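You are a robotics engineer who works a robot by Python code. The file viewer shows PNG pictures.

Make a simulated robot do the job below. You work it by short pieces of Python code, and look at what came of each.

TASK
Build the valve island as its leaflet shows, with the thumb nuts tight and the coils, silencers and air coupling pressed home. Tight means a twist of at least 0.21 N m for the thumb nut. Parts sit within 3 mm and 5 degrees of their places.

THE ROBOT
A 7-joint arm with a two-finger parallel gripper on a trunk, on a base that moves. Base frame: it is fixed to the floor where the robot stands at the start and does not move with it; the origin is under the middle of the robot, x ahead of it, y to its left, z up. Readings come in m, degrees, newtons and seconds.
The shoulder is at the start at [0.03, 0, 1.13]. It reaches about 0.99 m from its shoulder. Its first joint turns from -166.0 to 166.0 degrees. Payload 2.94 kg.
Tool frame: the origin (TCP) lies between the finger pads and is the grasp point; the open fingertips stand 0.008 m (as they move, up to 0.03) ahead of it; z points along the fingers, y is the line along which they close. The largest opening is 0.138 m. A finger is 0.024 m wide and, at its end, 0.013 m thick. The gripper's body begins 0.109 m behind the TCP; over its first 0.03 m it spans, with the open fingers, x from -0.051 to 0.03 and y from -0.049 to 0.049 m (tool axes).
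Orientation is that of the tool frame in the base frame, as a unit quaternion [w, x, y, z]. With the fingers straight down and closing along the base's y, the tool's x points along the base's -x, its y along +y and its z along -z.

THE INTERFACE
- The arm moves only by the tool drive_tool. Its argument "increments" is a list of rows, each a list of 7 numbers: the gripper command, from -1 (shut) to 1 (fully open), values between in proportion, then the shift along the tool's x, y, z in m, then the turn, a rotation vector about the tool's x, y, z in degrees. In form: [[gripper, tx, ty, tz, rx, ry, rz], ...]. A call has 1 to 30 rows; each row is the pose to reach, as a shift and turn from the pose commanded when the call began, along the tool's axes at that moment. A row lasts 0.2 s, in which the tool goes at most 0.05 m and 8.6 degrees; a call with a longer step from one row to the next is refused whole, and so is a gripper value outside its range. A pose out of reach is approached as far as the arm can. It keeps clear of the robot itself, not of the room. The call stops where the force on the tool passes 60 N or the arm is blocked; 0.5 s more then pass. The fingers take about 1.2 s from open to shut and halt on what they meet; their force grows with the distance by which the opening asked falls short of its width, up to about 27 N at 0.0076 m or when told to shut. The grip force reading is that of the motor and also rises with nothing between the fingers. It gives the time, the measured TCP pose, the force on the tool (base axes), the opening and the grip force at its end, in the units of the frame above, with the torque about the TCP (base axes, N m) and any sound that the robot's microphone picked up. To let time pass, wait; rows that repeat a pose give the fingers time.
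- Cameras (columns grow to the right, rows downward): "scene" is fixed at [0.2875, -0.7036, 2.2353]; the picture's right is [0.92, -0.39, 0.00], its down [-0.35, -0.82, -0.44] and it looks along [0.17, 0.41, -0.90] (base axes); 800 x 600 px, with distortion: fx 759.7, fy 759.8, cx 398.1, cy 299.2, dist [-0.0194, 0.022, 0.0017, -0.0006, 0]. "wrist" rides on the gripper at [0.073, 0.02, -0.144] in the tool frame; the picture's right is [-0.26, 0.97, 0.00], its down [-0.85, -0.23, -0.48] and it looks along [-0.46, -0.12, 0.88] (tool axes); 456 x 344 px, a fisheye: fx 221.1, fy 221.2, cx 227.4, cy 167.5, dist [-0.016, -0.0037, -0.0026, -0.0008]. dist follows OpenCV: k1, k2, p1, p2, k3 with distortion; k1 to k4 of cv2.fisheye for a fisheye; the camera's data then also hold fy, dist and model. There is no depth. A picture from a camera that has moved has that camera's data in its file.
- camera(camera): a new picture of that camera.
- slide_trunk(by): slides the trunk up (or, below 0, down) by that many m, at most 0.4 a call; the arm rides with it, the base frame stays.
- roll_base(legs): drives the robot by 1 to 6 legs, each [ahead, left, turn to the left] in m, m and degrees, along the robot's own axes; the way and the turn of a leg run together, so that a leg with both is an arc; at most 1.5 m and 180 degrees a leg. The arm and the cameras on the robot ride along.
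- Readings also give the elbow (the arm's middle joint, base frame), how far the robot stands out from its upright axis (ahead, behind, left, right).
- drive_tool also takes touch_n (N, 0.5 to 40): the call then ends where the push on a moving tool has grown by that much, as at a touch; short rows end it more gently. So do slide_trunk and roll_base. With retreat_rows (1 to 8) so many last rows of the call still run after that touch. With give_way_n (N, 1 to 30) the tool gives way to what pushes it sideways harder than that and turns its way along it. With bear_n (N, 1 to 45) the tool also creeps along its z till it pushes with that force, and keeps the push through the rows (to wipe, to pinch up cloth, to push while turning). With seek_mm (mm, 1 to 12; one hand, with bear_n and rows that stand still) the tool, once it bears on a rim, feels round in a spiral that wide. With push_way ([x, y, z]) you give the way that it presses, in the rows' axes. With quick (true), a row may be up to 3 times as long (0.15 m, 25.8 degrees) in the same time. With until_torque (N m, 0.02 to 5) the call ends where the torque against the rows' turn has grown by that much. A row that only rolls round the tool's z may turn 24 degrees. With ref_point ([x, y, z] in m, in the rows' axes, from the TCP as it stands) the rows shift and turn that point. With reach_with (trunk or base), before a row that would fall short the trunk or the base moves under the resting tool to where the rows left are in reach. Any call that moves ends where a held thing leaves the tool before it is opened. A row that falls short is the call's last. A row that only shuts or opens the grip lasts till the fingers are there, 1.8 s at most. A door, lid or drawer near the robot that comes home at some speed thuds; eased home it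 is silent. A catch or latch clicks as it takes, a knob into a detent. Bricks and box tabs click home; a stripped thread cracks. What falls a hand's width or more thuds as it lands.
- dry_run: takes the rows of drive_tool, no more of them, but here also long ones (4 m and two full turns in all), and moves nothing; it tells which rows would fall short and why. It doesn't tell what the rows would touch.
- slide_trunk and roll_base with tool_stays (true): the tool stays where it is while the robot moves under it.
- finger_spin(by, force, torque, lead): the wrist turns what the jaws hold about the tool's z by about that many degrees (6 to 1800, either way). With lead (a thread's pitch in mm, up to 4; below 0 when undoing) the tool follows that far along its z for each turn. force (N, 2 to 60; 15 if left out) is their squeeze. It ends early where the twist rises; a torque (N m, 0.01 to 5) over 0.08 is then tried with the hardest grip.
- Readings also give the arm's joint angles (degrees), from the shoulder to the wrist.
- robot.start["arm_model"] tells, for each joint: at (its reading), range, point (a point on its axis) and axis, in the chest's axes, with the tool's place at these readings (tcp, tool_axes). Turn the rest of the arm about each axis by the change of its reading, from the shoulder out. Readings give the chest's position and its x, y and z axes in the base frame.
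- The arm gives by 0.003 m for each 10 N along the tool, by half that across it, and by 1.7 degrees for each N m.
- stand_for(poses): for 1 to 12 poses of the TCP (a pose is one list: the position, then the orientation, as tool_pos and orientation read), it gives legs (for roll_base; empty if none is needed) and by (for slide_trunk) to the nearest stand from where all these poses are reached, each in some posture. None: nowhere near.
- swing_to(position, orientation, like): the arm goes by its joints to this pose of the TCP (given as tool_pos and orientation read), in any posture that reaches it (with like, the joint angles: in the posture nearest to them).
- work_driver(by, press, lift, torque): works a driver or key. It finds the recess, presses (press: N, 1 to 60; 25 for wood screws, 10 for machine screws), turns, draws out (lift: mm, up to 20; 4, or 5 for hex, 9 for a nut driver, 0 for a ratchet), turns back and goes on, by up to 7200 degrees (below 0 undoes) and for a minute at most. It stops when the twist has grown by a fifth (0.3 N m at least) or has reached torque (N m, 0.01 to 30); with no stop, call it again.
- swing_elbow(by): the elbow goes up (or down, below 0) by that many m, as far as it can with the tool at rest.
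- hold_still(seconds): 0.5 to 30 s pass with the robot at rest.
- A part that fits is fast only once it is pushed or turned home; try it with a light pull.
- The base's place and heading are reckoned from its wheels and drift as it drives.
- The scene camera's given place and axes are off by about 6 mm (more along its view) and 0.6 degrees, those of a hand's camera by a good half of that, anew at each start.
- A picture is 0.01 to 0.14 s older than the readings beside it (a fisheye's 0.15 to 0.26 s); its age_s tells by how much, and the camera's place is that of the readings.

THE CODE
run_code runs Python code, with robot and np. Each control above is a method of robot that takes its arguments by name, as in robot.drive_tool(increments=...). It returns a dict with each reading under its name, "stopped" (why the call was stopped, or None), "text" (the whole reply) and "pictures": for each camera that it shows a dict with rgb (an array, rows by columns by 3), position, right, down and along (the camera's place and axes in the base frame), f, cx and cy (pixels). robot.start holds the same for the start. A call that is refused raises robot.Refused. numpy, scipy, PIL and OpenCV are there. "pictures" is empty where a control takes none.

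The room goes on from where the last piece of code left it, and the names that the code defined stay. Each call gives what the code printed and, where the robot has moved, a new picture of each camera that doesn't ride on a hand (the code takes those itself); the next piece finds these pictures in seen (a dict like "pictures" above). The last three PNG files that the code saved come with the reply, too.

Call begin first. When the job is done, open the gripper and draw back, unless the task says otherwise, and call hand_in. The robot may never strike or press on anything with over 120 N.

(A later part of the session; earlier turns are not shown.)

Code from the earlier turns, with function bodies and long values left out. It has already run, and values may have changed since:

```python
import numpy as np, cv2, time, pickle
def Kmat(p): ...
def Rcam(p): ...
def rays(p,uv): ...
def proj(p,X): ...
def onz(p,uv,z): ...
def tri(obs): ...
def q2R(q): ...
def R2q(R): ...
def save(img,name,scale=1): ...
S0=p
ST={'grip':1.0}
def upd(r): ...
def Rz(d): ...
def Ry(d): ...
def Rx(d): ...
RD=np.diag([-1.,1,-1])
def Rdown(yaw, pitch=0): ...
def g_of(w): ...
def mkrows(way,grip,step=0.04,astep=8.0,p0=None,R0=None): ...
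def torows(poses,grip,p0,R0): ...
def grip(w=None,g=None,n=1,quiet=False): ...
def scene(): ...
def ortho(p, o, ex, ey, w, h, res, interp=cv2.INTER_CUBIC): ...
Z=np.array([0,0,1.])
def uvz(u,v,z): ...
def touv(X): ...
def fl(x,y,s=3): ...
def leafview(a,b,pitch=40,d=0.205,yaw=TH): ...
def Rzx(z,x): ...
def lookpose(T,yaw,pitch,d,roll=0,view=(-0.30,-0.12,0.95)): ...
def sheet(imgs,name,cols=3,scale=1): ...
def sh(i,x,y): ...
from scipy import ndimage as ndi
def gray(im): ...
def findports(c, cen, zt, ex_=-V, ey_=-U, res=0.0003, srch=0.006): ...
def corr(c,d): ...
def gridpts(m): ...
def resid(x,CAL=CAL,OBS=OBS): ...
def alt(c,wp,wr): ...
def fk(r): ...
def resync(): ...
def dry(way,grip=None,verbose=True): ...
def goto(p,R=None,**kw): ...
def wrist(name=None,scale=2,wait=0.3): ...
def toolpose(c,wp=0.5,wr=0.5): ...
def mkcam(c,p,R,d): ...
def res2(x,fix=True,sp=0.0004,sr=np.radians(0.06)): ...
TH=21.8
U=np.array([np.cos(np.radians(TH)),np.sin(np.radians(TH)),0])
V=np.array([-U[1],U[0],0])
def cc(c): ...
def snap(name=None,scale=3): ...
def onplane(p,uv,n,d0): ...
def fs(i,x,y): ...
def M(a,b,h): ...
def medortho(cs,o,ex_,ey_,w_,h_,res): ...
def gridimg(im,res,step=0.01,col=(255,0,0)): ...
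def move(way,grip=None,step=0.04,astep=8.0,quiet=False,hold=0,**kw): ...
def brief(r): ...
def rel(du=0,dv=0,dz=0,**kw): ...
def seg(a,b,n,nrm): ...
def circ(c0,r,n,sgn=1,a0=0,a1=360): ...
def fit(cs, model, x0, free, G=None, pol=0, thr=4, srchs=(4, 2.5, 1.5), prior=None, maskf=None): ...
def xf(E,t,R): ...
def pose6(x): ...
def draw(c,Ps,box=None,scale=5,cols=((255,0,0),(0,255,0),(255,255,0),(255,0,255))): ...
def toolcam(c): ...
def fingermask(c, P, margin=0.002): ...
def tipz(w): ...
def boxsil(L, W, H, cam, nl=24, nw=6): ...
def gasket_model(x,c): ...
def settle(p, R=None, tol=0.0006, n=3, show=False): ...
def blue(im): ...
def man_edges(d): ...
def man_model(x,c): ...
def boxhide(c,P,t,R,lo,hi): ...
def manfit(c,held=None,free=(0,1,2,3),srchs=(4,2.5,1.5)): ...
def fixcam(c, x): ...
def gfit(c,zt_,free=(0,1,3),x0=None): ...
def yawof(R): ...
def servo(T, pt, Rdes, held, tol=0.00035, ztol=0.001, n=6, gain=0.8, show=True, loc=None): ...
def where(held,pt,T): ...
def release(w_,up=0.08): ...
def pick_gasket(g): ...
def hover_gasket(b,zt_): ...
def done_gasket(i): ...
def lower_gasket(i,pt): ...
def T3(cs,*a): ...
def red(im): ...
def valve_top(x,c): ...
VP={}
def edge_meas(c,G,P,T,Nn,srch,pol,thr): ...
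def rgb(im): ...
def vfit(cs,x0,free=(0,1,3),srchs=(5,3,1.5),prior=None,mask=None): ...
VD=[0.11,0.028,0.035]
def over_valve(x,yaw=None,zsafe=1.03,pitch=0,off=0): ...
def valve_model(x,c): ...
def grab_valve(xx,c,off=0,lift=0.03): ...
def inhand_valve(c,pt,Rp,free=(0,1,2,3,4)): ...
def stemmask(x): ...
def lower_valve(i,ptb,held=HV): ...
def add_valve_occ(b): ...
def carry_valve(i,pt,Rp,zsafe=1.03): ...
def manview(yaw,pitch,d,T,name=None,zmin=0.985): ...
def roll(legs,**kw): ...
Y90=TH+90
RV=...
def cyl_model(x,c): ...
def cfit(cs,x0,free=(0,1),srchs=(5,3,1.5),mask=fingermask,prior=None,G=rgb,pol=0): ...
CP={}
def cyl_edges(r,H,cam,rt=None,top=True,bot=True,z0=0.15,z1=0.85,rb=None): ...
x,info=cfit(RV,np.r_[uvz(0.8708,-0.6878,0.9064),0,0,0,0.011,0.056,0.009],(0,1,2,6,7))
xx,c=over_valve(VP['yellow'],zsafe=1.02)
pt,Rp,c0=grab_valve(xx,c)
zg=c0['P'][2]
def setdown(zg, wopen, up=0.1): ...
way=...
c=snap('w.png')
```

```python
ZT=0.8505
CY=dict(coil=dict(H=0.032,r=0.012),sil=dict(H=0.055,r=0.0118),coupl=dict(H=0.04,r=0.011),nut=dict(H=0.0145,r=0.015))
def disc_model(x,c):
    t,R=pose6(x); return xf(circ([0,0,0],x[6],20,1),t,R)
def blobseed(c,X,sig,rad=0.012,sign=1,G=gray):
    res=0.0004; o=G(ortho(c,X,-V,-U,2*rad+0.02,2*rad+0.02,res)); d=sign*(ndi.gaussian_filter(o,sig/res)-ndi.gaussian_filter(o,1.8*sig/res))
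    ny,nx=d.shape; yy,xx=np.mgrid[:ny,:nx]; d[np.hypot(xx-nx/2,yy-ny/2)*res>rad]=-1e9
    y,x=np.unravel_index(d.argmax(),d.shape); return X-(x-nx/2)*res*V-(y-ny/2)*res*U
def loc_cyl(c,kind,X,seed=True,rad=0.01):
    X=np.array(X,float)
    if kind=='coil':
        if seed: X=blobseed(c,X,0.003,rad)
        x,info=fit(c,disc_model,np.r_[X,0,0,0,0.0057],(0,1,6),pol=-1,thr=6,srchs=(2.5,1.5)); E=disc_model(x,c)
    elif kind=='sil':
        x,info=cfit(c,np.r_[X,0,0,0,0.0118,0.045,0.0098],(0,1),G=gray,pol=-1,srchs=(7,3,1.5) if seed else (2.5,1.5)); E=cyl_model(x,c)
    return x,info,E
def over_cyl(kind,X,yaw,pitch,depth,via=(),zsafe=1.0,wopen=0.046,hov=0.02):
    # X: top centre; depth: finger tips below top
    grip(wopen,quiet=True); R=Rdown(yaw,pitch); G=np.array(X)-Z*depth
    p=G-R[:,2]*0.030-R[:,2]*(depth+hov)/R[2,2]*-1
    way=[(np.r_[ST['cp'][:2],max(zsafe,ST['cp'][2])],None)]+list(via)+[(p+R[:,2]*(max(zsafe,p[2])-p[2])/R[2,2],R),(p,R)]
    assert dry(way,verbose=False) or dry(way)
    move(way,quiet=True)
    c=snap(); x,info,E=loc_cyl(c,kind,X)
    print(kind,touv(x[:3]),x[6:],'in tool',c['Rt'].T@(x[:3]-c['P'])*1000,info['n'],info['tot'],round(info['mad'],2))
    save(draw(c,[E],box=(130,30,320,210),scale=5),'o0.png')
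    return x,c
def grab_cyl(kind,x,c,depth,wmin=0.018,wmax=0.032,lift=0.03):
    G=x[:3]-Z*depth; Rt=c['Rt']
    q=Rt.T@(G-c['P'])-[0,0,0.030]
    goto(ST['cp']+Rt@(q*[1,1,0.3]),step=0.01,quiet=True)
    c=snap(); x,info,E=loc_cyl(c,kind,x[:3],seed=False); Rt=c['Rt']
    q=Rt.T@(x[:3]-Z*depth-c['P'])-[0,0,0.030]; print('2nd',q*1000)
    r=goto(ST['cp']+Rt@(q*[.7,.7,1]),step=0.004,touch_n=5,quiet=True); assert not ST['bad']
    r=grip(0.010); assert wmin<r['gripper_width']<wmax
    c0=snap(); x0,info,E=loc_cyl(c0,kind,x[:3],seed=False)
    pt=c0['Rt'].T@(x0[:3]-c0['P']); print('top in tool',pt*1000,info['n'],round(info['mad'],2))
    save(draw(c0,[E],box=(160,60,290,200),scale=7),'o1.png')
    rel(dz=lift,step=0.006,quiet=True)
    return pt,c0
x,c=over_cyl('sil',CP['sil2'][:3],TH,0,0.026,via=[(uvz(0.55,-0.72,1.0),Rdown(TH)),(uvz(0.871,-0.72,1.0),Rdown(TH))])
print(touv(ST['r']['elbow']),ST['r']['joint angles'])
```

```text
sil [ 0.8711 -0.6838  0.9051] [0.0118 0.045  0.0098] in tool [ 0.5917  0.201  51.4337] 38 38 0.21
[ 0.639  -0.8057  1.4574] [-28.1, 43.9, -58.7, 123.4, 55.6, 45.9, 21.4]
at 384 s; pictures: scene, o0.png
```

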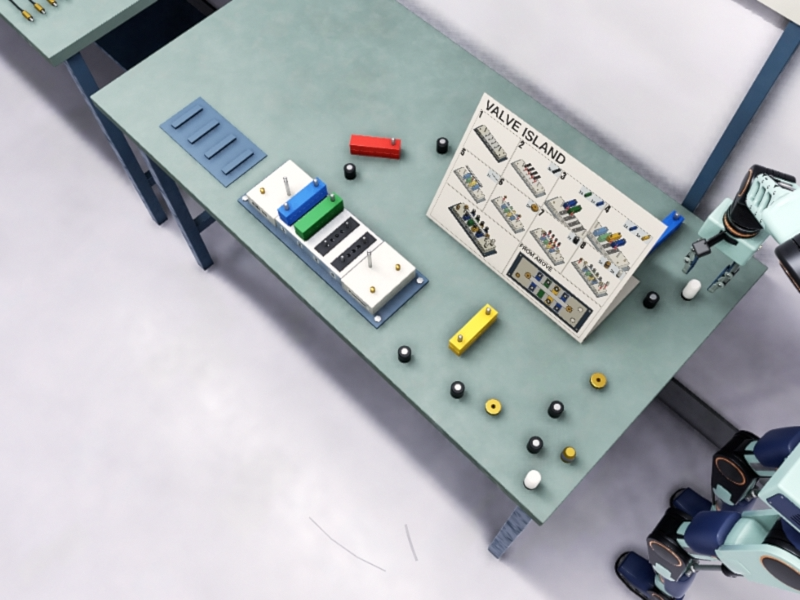

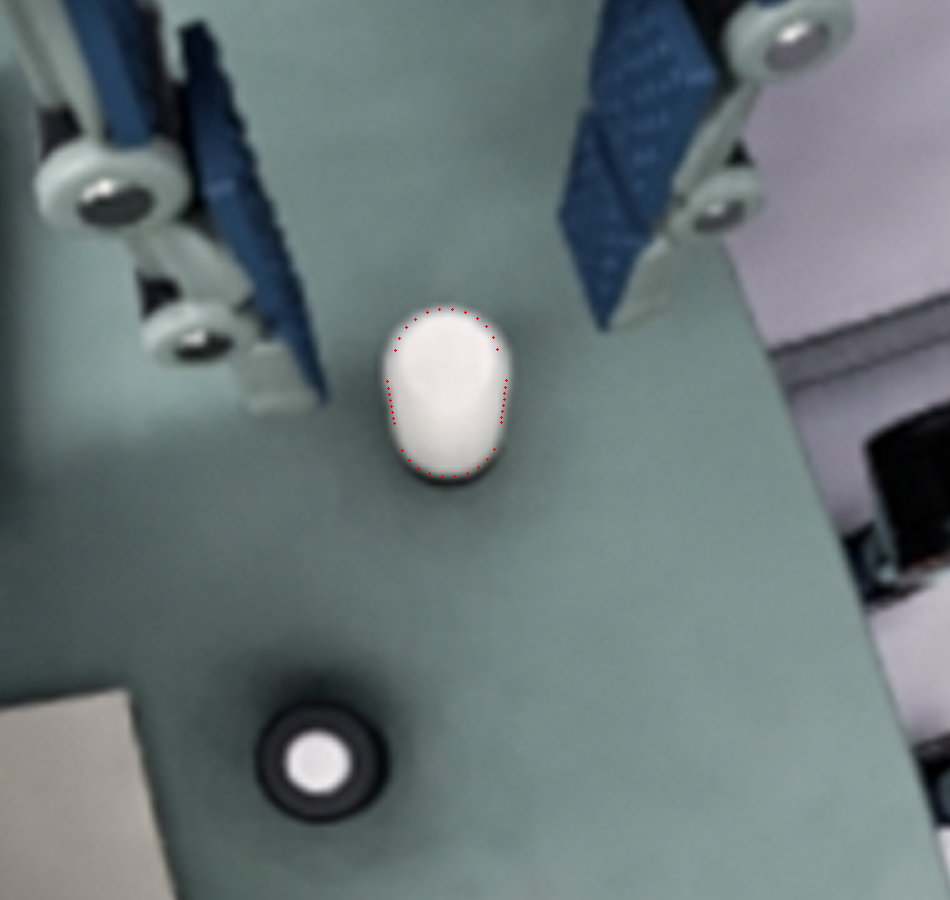

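```python
pt,c0=grab_cyl('sil',x,c,0.026)
way=[(np.r_[ST['cp'][:2],1.01],None),(uvz(0.85,-0.72,1.01),None),(uvz(0.54,-0.715,1.01),Rdown(TH)),(uvz(0.54,-0.715,0.95),Rdown(TH))]
assert dry(way); move(way,step=0.03)
setdown(c0['P'][2],0.04,0.11)
c=snap('w.png')
```

```text
2nd [ 0.2771 -0.1459 32.1746]
t=388.2 uvz=[ 0.8691 -0.684   0.9103] F=[-1.3  0.1  0.7] T=[0.03 0.01 0.  ] w=0.0237 gf=26.6 | mean force: [-0.37, -0.15, 0.13] 
top in tool [-1.6102  0.1613  5.2261] 19 0.2
every row is in reach
t=394.5 uvz=[ 0.5386 -0.7136  0.9527] F=[-0.7  0.2 -0.3] T=[ 0.02  0.02 -0.06] w=0.0237 gf=26.6 |  
t=399.6 uvz=[ 0.5415 -0.717   0.9123] F=[ 0.4 -0.8  0.1] T=[-0.03  0.04  0.02] w=0.0237 gf=27.1 | stopped in row 16: TOUCH 
dz at touch 1.9344029667629492
at 403 s; pictures: scene, o1.png, w.png
```

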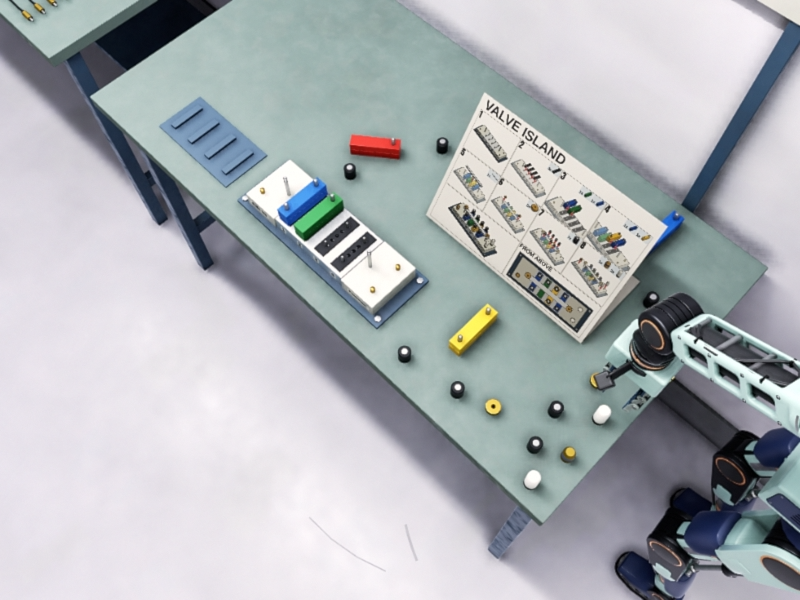

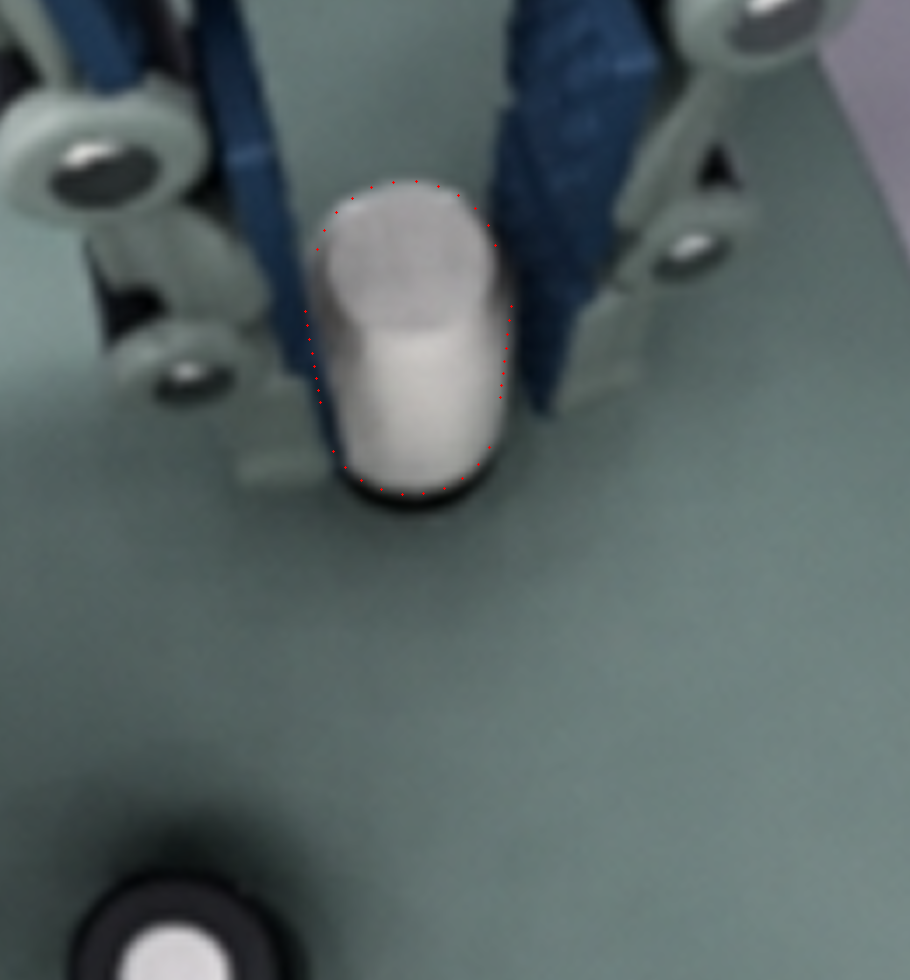

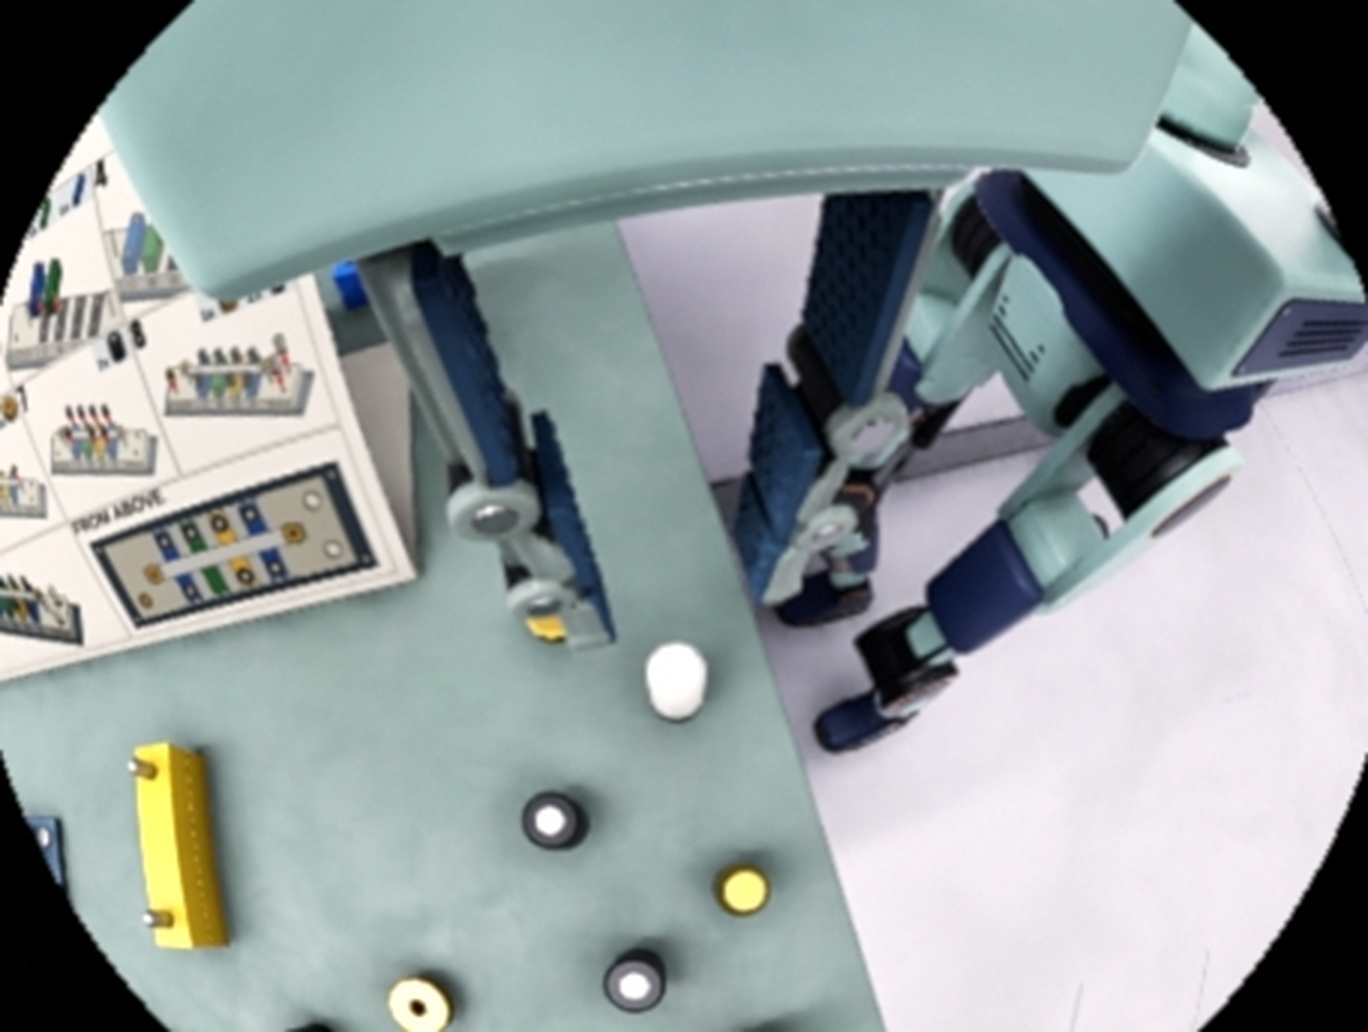

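```python
Rg=Rdown(TH+120,18)
x,c=over_cyl('coil',uvz(0.8049,-0.643,0.8826),TH+120,18,0.020,via=[(uvz(0.62,-0.72,1.02),Rdown(TH+60)),(uvz(0.80,-0.72,1.02),Rdown(TH+110,10))],zsafe=0.99)
print(touv(ST['r']['elbow']),ST['r']['joint angles'])
```

```text
coil [ 0.8048 -0.6418  0.8826] [0.0059] in tool [-9.3807 -0.3706 55.4262] 20 20 0.07
[ 0.7419 -0.8435  1.504 ] [-1.7, 30.8, -25.2, 133.5, 78.3, 26.7, -124.4]
at 409 s; pictures: scene, o0.png
```

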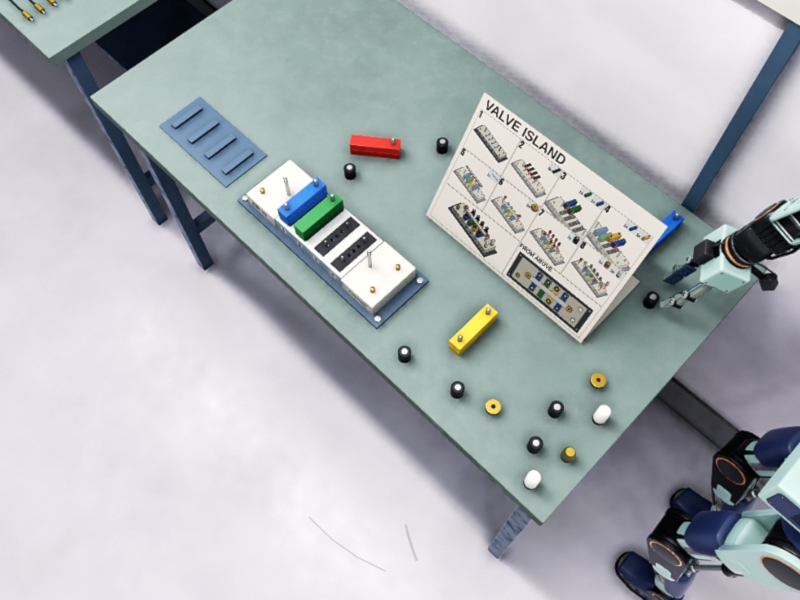

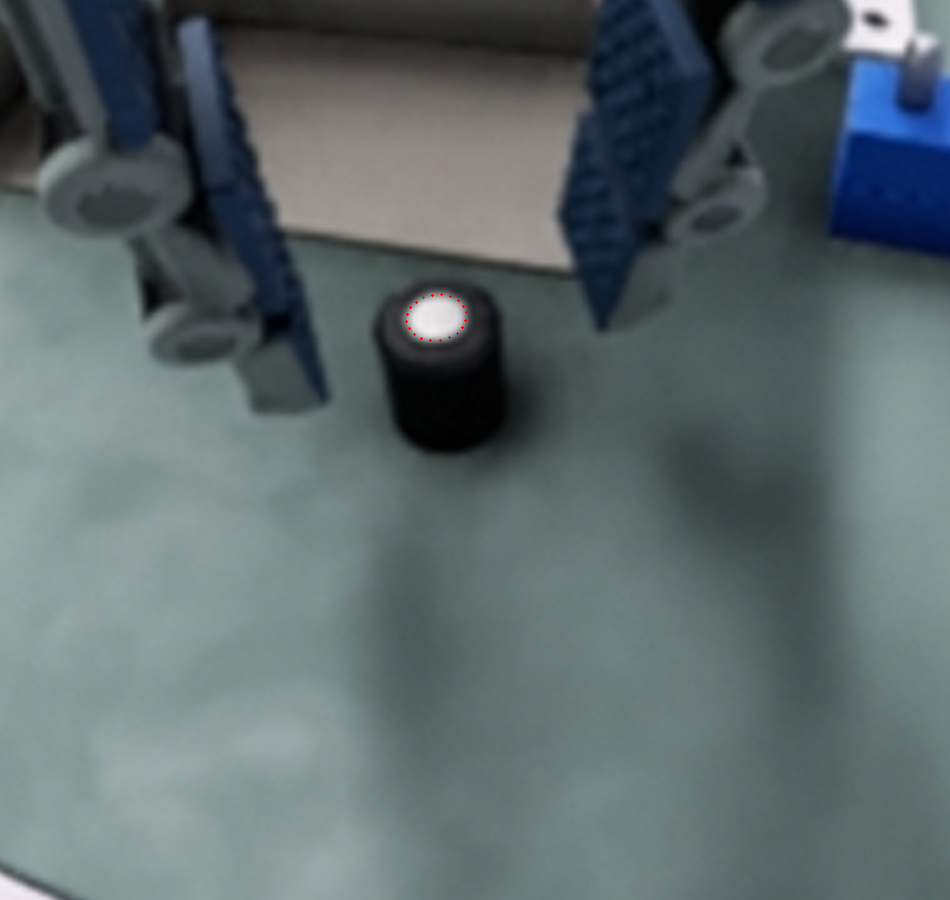

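```python
pt,c0=grab_cyl('coil',x,c,0.020)
Rg=c0['Rt']; pitch_g=np.degrees(np.arcsin(np.clip(-Rg[2,0],-1,1))); print(pitch_g)
Rn=Rz(-20)@ST['cR']
tgt=uvz(0.505,-0.585,0)-Rn@pt*[1,1,0]
way=[(ST['cp']+uvz(0,-0.03,0.04),None),(uvz(0.80,-0.72,1.02),None),(uvz(0.58,-0.70,1.02),Rn),(tgt+Z*1.02,Rn),(tgt+Z*0.93,Rn)]
assert dry(way); move(way,step=0.03)
setdown(c0['P'][2],0.04,0.11)
c=snap('w.png')
```

```text
2nd [ 0.8527 -0.3971 28.6939]
t=412.7 uvz=[ 0.809  -0.6491  0.8906] F=[-0.9  0.6  0.8] T=[-0.01 -0.01  0.04] w=0.0258 gf=26.2 | mean force: [-0.17, -0.09, -0.15] 
top in tool [-5.8883  0.1524 10.0561] 20 0.09
17.804263225786467
every row is in reach
t=419.5 uvz=[ 0.5086 -0.5945  0.9289] F=[-0.3 -1.  -0.9] T=[0.03 0.03 0.04] w=0.0258 gf=26.7 |  
t=423.8 uvz=[ 0.506  -0.5952  0.8914] F=[ 1.2 -0.4  0.1] T=[ 0.01 -0.02  0.01] w=0.0258 gf=26.8 | stopped in row 11: TOUCH 
dz at touch 1.025548430220291
at 427 s; pictures: scene, o1.png, w.png
```

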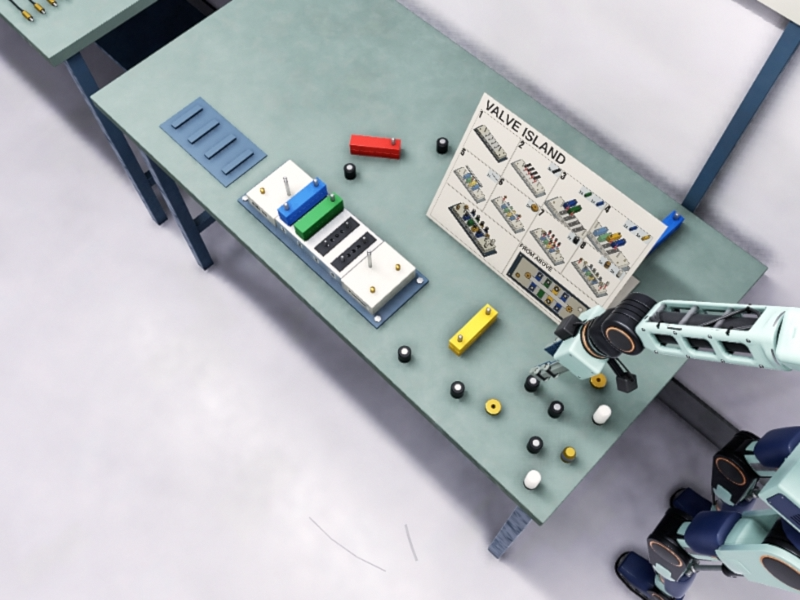

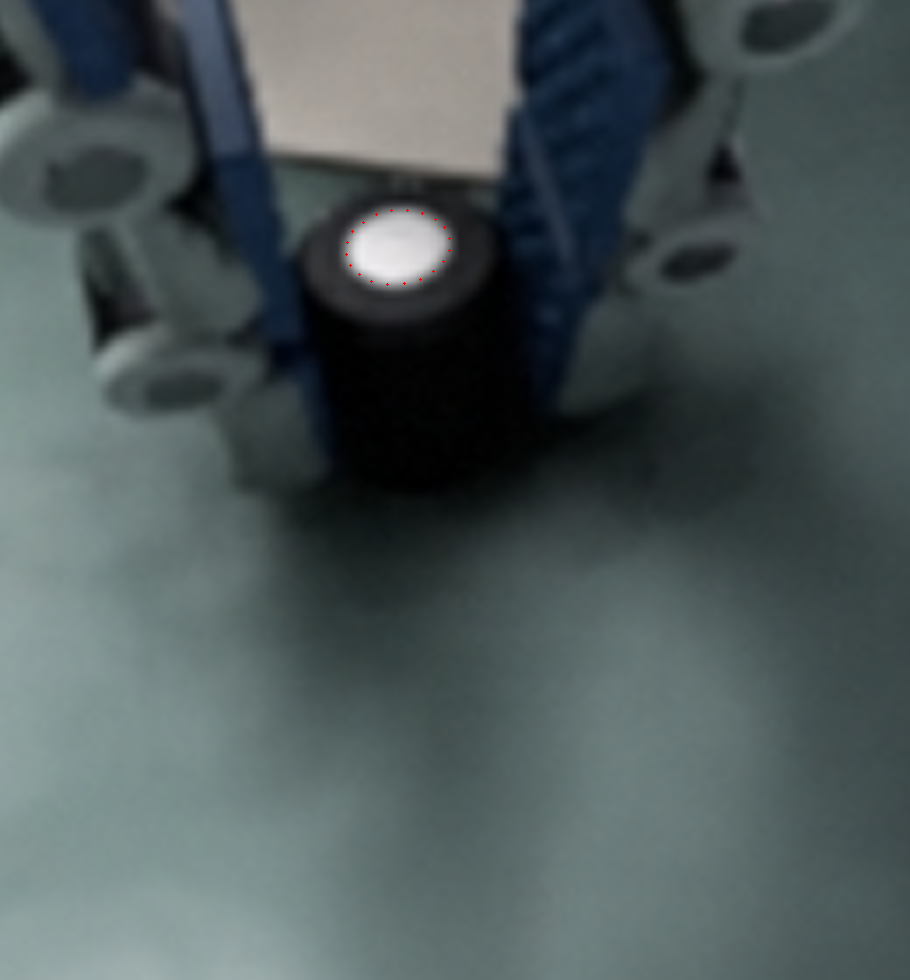

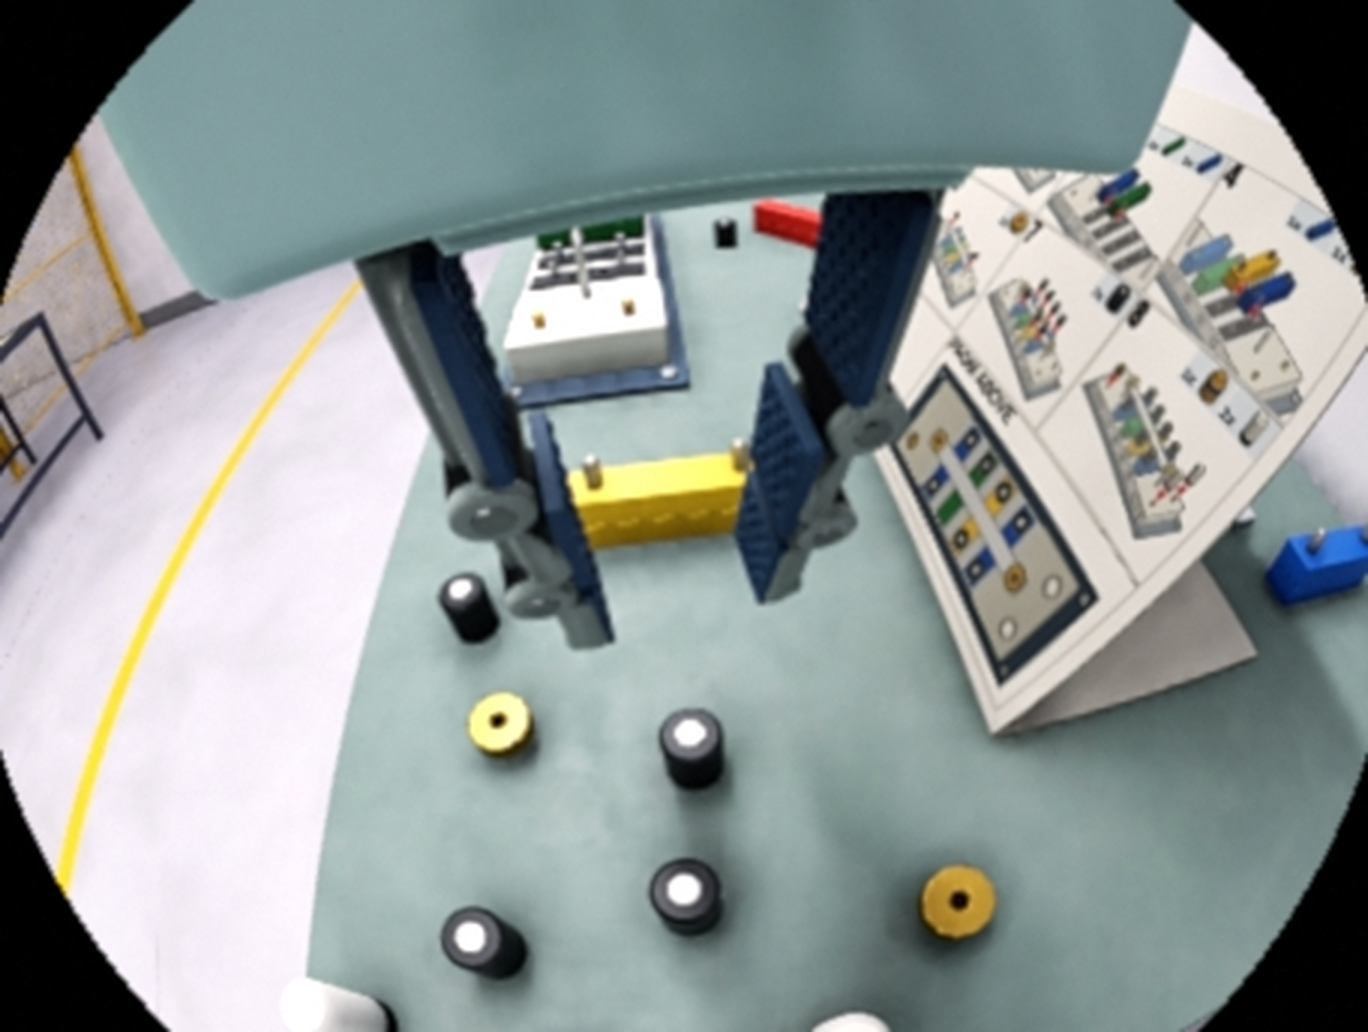

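```python
Sn=seen['scene']
def T2(uv0,uv1):
    # triangulate in tool frame from start picture and latest scene picture
    obs=[]
    for S,(p_,R_),uv in ((S0,(np.array([0.2933,-0.1975,1.1138]),RD),uv0),(Sn,(ST['p']-uvz(-0.008,0.012,0),ST['R']),uv1)):
        q=dict(S); q['position']=R_.T@(np.array(S['position'])-p_); Rc=R_.T@Rcam(S); q['right'],q['down'],q['along']=Rc.T; obs.append((q,uv))
    print(tri(obs))
T2((210,305),(627,381)); T2((297,292),(568,328))
p_=np.array([0.2933,-0.1975,1.1138])
for uv in [(306,303),(298,279),(200,310),(203,296)]:
    print(uv,RD.T@(onplane(S0,[uv],np.array([0,1.,0]),-0.1975+(0.02 if uv[0]<250 else 0))[0]-p_))
save(np.hstack([S0['rgb'][210:400,180:330],Sn['rgb'][250:440,520:670]]),'o0.png',5)
```

```text
(array([ 0.0642,  0.0099, -0.1873]), [0.0329060055663745, 0.030196104493371265])
(array([-0.0515, -0.0075, -0.1676]), [1.1914492502663687, 1.102184707227905])
(306, 303) [-0.0628  0.     -0.1091]
(298, 279) [-0.06    0.     -0.1876]
(200, 310) [ 0.0806  0.02   -0.1655]
(203, 296) [ 0.0682  0.02   -0.1994]
at 427 s; pictures: o0.png
```

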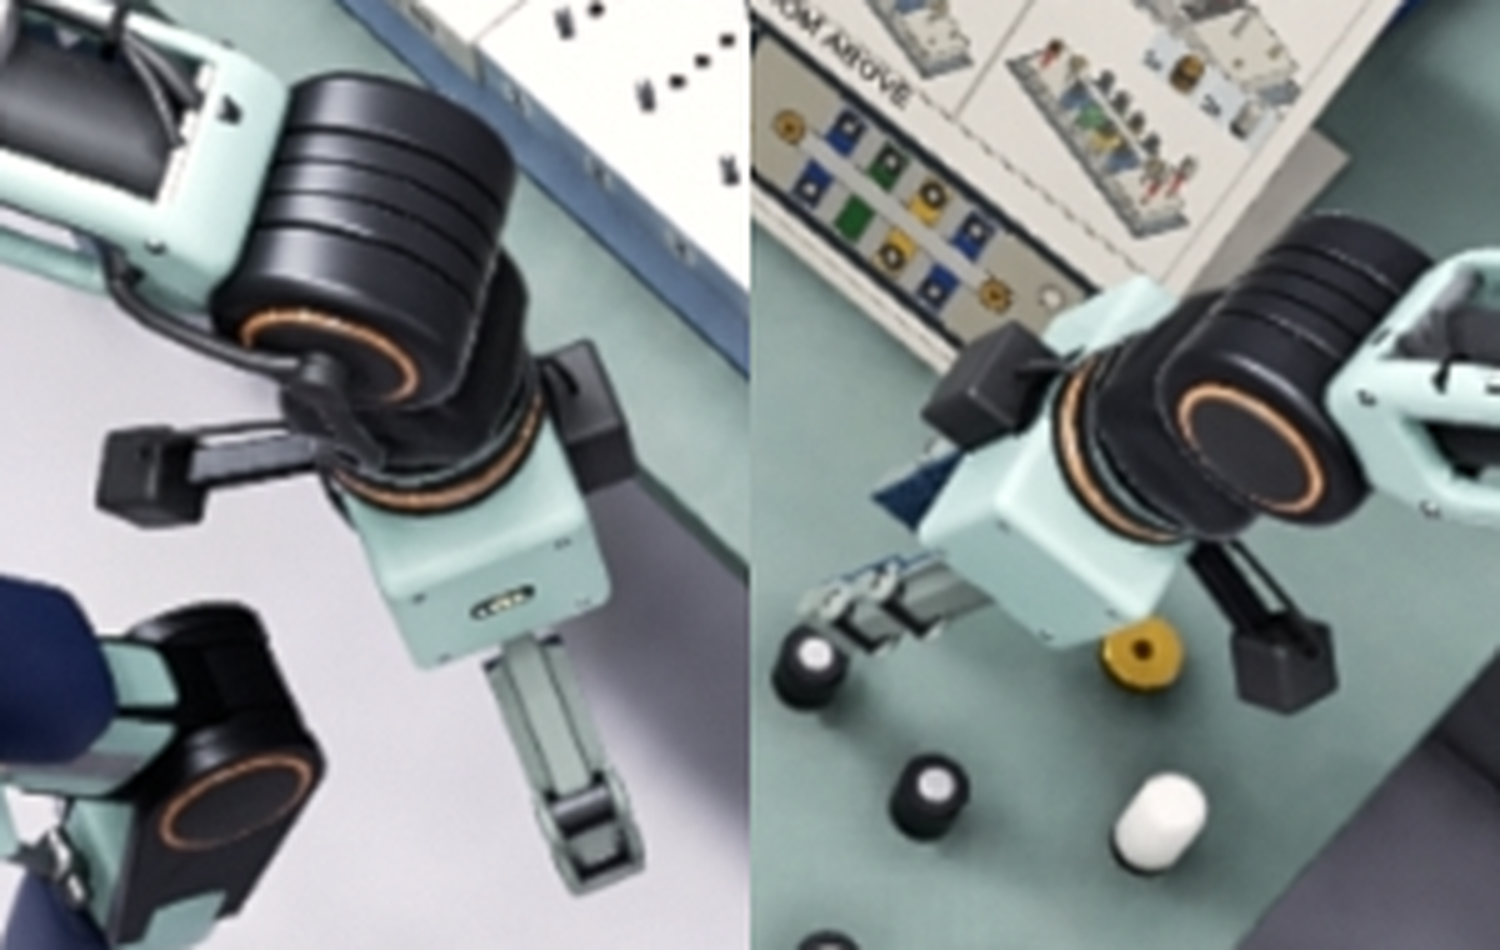

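```python
way=[(np.r_[ST['cp'][:2],1.02],None),(uvz(0.56,-0.70,1.02),Rdown(TH+60)),(uvz(0.65,-0.73,1.02),Rdown(TH)),(uvz(0.935,-0.72,1.0),Rdown(TH-3.6))]
assert dry(way); move(way); print(touv(ST['r']['elbow']),ST['r']['joint angles'])
xx,c=over_valve(VP['blue2'],zsafe=1.0)
print(touv(ST['r']['elbow']),ST['r']['joint angles'])
save(c['rgb'][::-1,::-1],'w.png',3)
```

```text
every row is in reach
t=432.3 uvz=[ 0.9332 -0.7199  1.0012] F=[-0.1 -0.9  0. ] T=[-0.01  0.   -0.01] w=0.0405 gf=0.0 |  
[ 0.6854 -0.8323  1.4919] [-20.0, 35.8, -60.9, 123.6, 44.8, 46.8, 22.5]
valve [ 0.9385 -0.5627  0.8855] -3.995796379746885 in tool [ 3.0273  0.7774 59.5632] 63 0.29476026583340836
[ 0.6993 -0.7445  1.3988] [-11.4, 55.8, -50.2, 93.7, 50.3, 55.6, 35.5]
at 435 s; pictures: scene, o0.png, w.png
```

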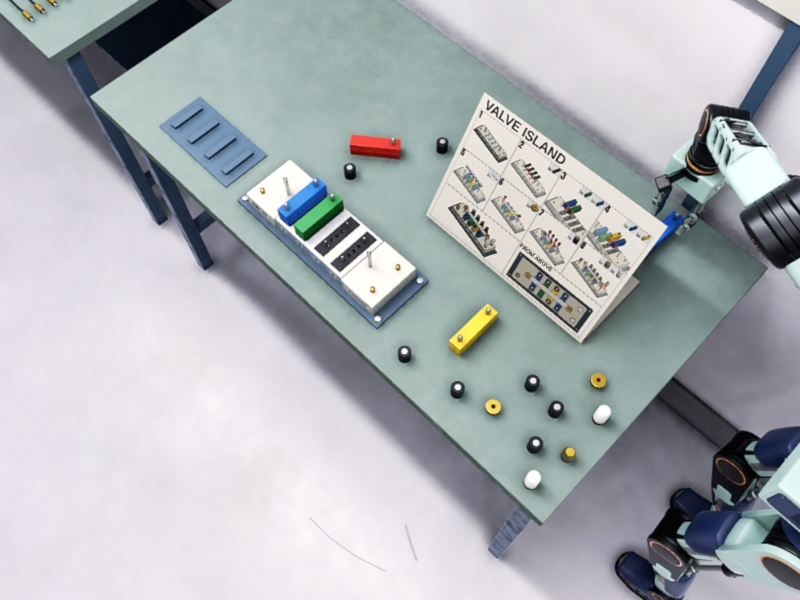

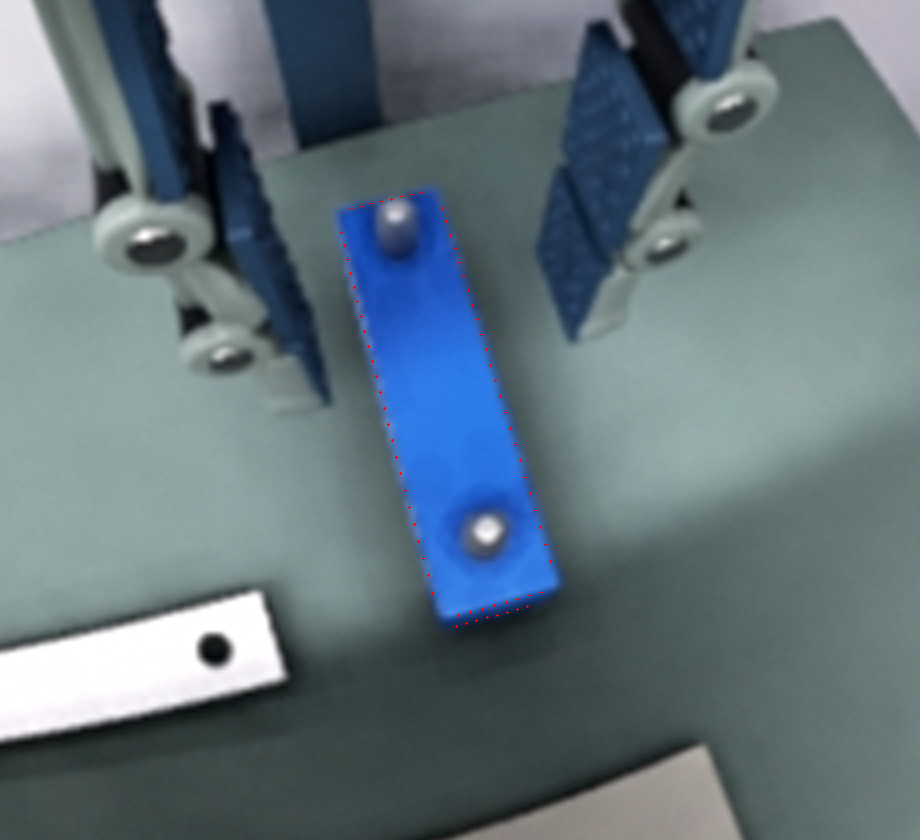

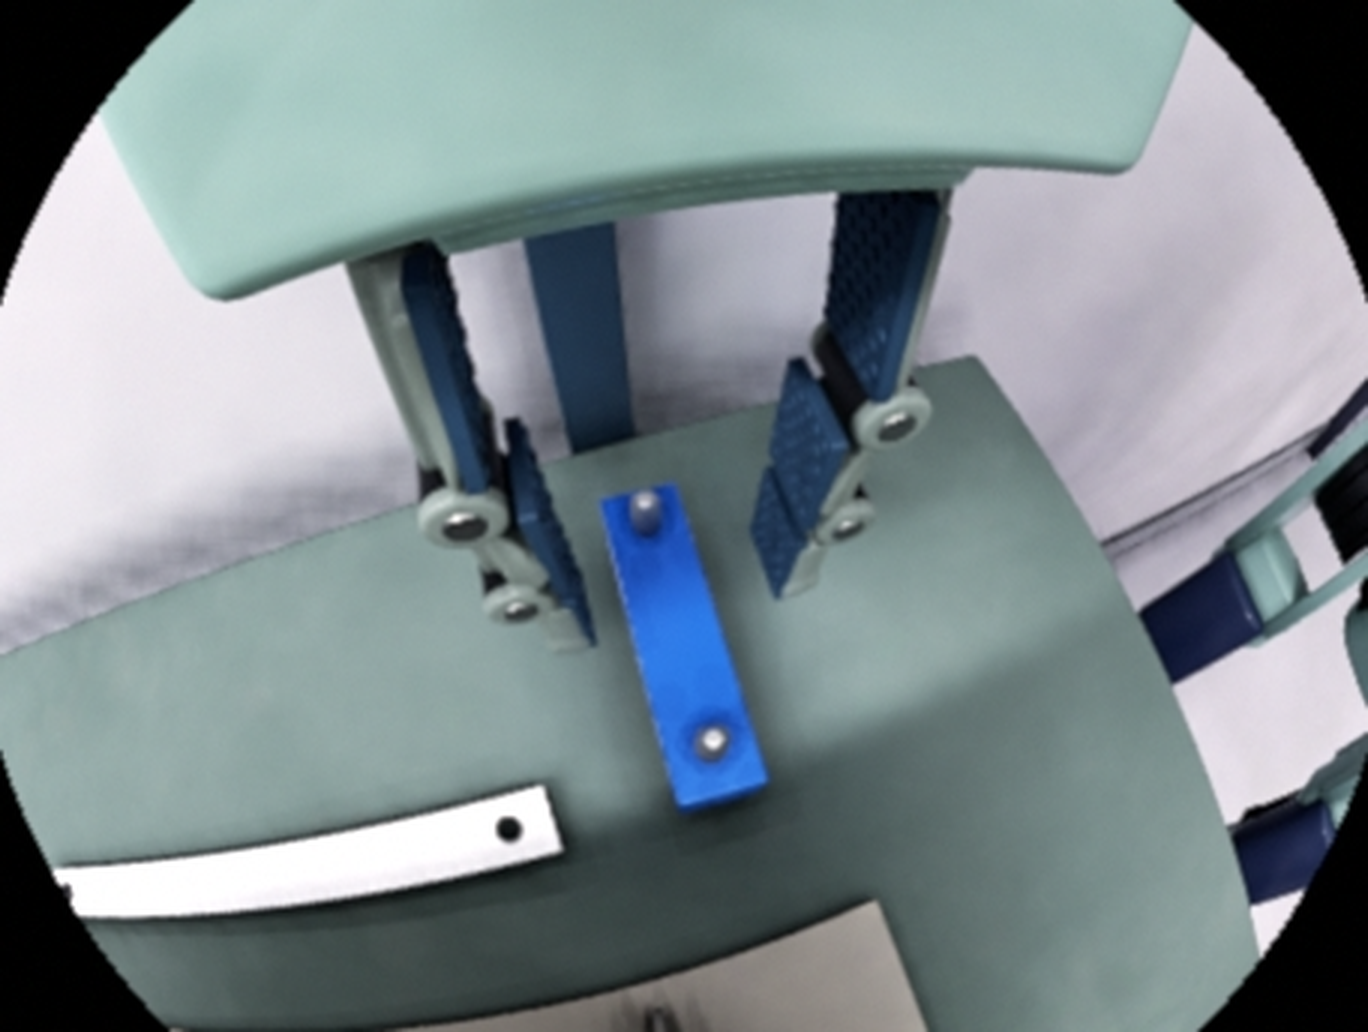

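```python
pt,Rp,c0=grab_valve(xx,c)
way=[(np.r_[ST['cp'][:2],1.0],None),(uvz(0.935,-0.72,1.0),Rdown(TH-3.6)),(uvz(0.58,-0.72,1.0),Rdown(TH)),(uvz(0.505,-0.508,1.0),Rdown(TH)),(uvz(0.505,-0.508,0.945),Rdown(TH))]
assert dry(way); move(way,step=0.03)
setdown(c0['P'][2],0.042)
c=snap('w.png')
```

```text
t=437.9 uvz=[ 0.9381 -0.5607  0.8956] F=[0.4 0.1 0.9] T=[-0.01  0.02  0.01] w=0.0505 gf=0.1 |  
t=438.7 uvz=[ 0.9382 -0.5607  0.8957] F=[ 0.4 -0.1  0.1] T=[ 0.01 -0.07  0.02] w=0.0281 gf=26.4 | mean force: [0.02, 0.07, 0.03] 
on table: pt [-1.79    0.0963  9.887 ] [ 0.0462  0.1072 -0.4189] 44 0.13261042319550947
t=440.7 uvz=[ 0.9366 -0.5606  0.9259] F=[ 0.3 -0.3 -1.9] T=[-0.04 -0.    0.  ] w=0.0281 gf=26.9 |  
every row is in reach
t=447.9 uvz=[ 0.5046 -0.5099  0.9459] F=[-0.4  0.6 -2.3] T=[ 0.01 -0.04  0.02] w=0.0281 gf=27.0 |  
t=453.5 uvz=[ 0.5051 -0.5089  0.8967] F=[-0.7 -0.5 -1.7] T=[-0.    0.02  0.  ] w=0.0281 gf=27.0 | stopped in row 16: TOUCH 
dz at touch 1.1162858325308722
at 457 s; pictures: scene, w.png
```

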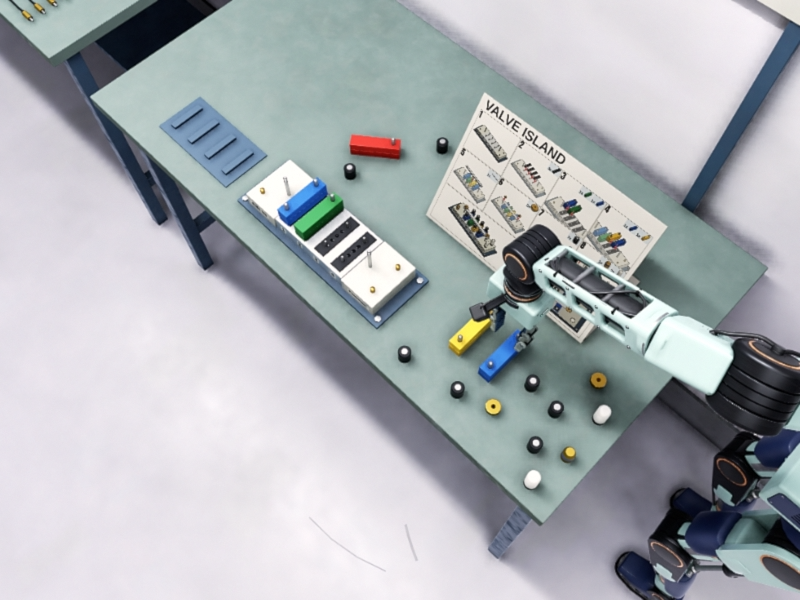

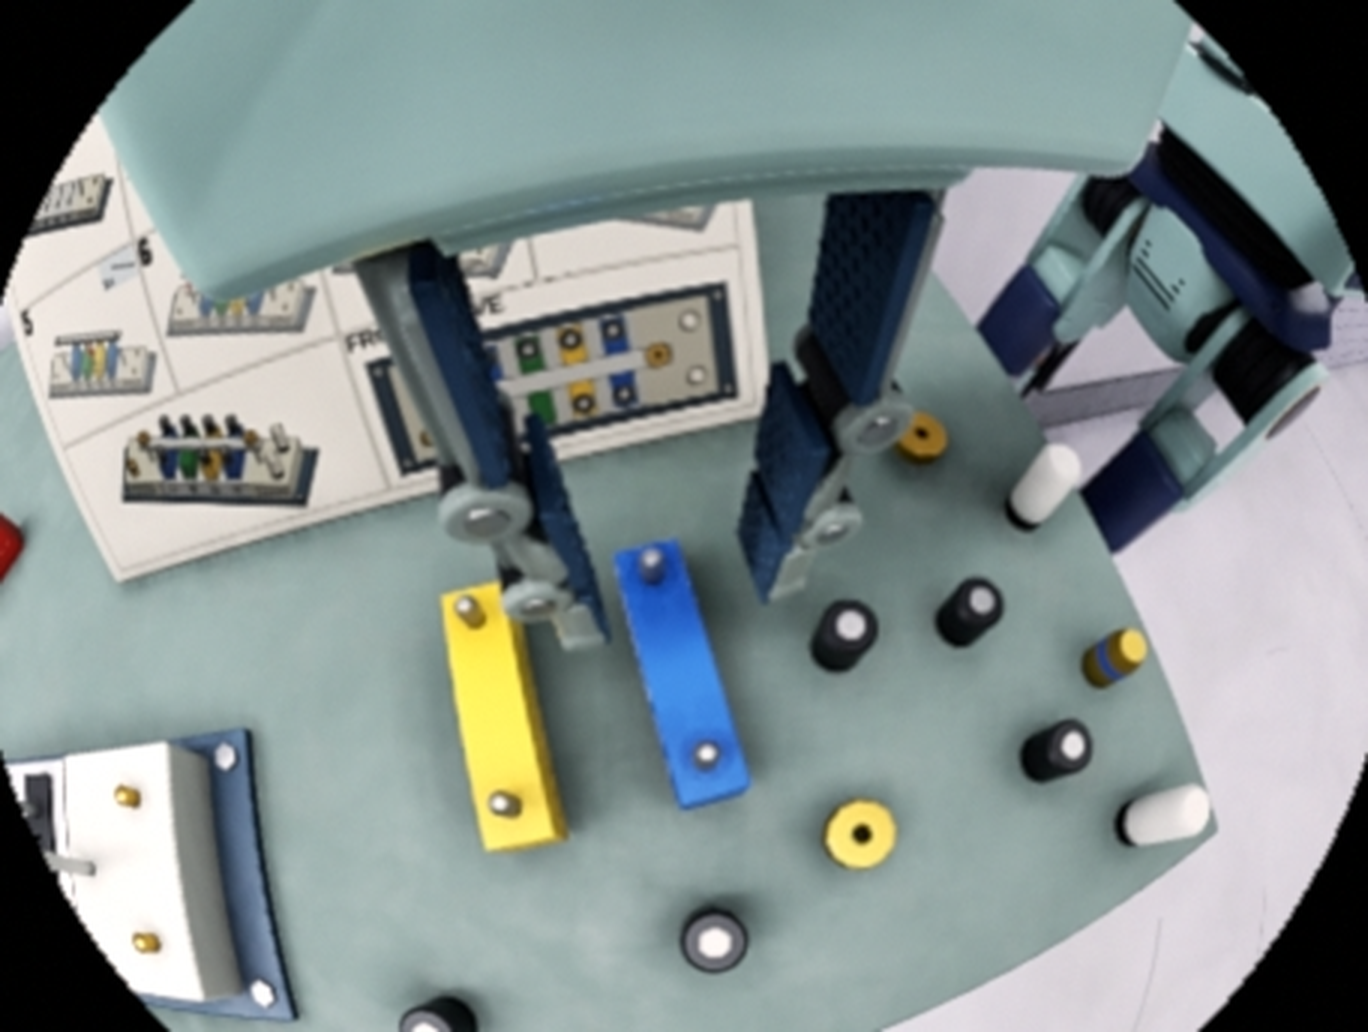

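```python
print(ST['r']['trunk travel left (down, up)'])
r=upd(robot.slide_trunk(by=0.02)); resync()
def armclear():
    e=touv(ST['r']['elbow']); w_=touv(ST['p']-ST['R'][:,2]*0.272)
    t=np.linspace(0,1,40)[:,None]; P=e+(w_-e)*t
    Q=np.c_[np.full(40,0.789),np.clip(P[:,1],-0.5915,-0.16),np.full(40,1.11)]
    print('elbow',e,'wrist',w_,'forearm axis to leaflet top',np.linalg.norm(P-Q,axis=1).min().round(3))
grip(0.046,quiet=True)
way=[(np.r_[ST['cp'][:2],1.03],None),(uvz(0.56,-0.71,1.03),Rdown(TH+30)),(uvz(0.70,-0.73,1.03),Rdown(Y90)),(uvz(0.897,-0.72,1.03),Rdown(Y90,6)),(uvz(0.897,-0.55,1.0),Rdown(Y90,6))]
assert dry(way); move(way); armclear()
r=upd(robot.swing_elbow(by=0.1)); brief(r); armclear()
dry([(uvz(0.897,-0.369,0.93),Rdown(Y90,6)),(uvz(0.897,-0.369,0.882),Rdown(Y90,6))])
goto(uvz(0.897,-0.45,0.96),Rdown(Y90,6),step=0.02); armclear()
c=snap('w.png')
```

```text
[-0.434, 0.02]
every row is in reach
t=463.4 uvz=[ 0.8962 -0.5466  1.0007] F=[0.3 0.8 0.4] T=[-0.01  0.   -0.04] w=0.0454 gf=0.0 |  
elbow [ 0.7137 -0.7905  1.4782] wrist [ 0.8975 -0.5746  1.2712] forearm axis to leaflet top 0.194
t=464.2 uvz=[ 0.8963 -0.5469  1.0011] F=[ 0.1 -0.3  0.5] T=[-0.   -0.01 -0.02] w=0.0454 gf=0.0 | out of reach, approached as far as the arm can: row 1 
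elbow [ 0.7512 -0.8027  1.4926] wrist [ 0.8974 -0.5764  1.2715] forearm axis to leaflet top 0.194
every row is in reach
t=465.9 uvz=[ 0.8966 -0.4484  0.9601] F=[ 0.9 -1.1  0.2] T=[ 0.03 -0.   -0.03] w=0.0454 gf=0.1 |  
elbow [ 0.7594 -0.7436  1.4141] wrist [ 0.8978 -0.4772  1.2306] forearm axis to leaflet top 0.162
at 466 s; pictures: scene, w.png
```

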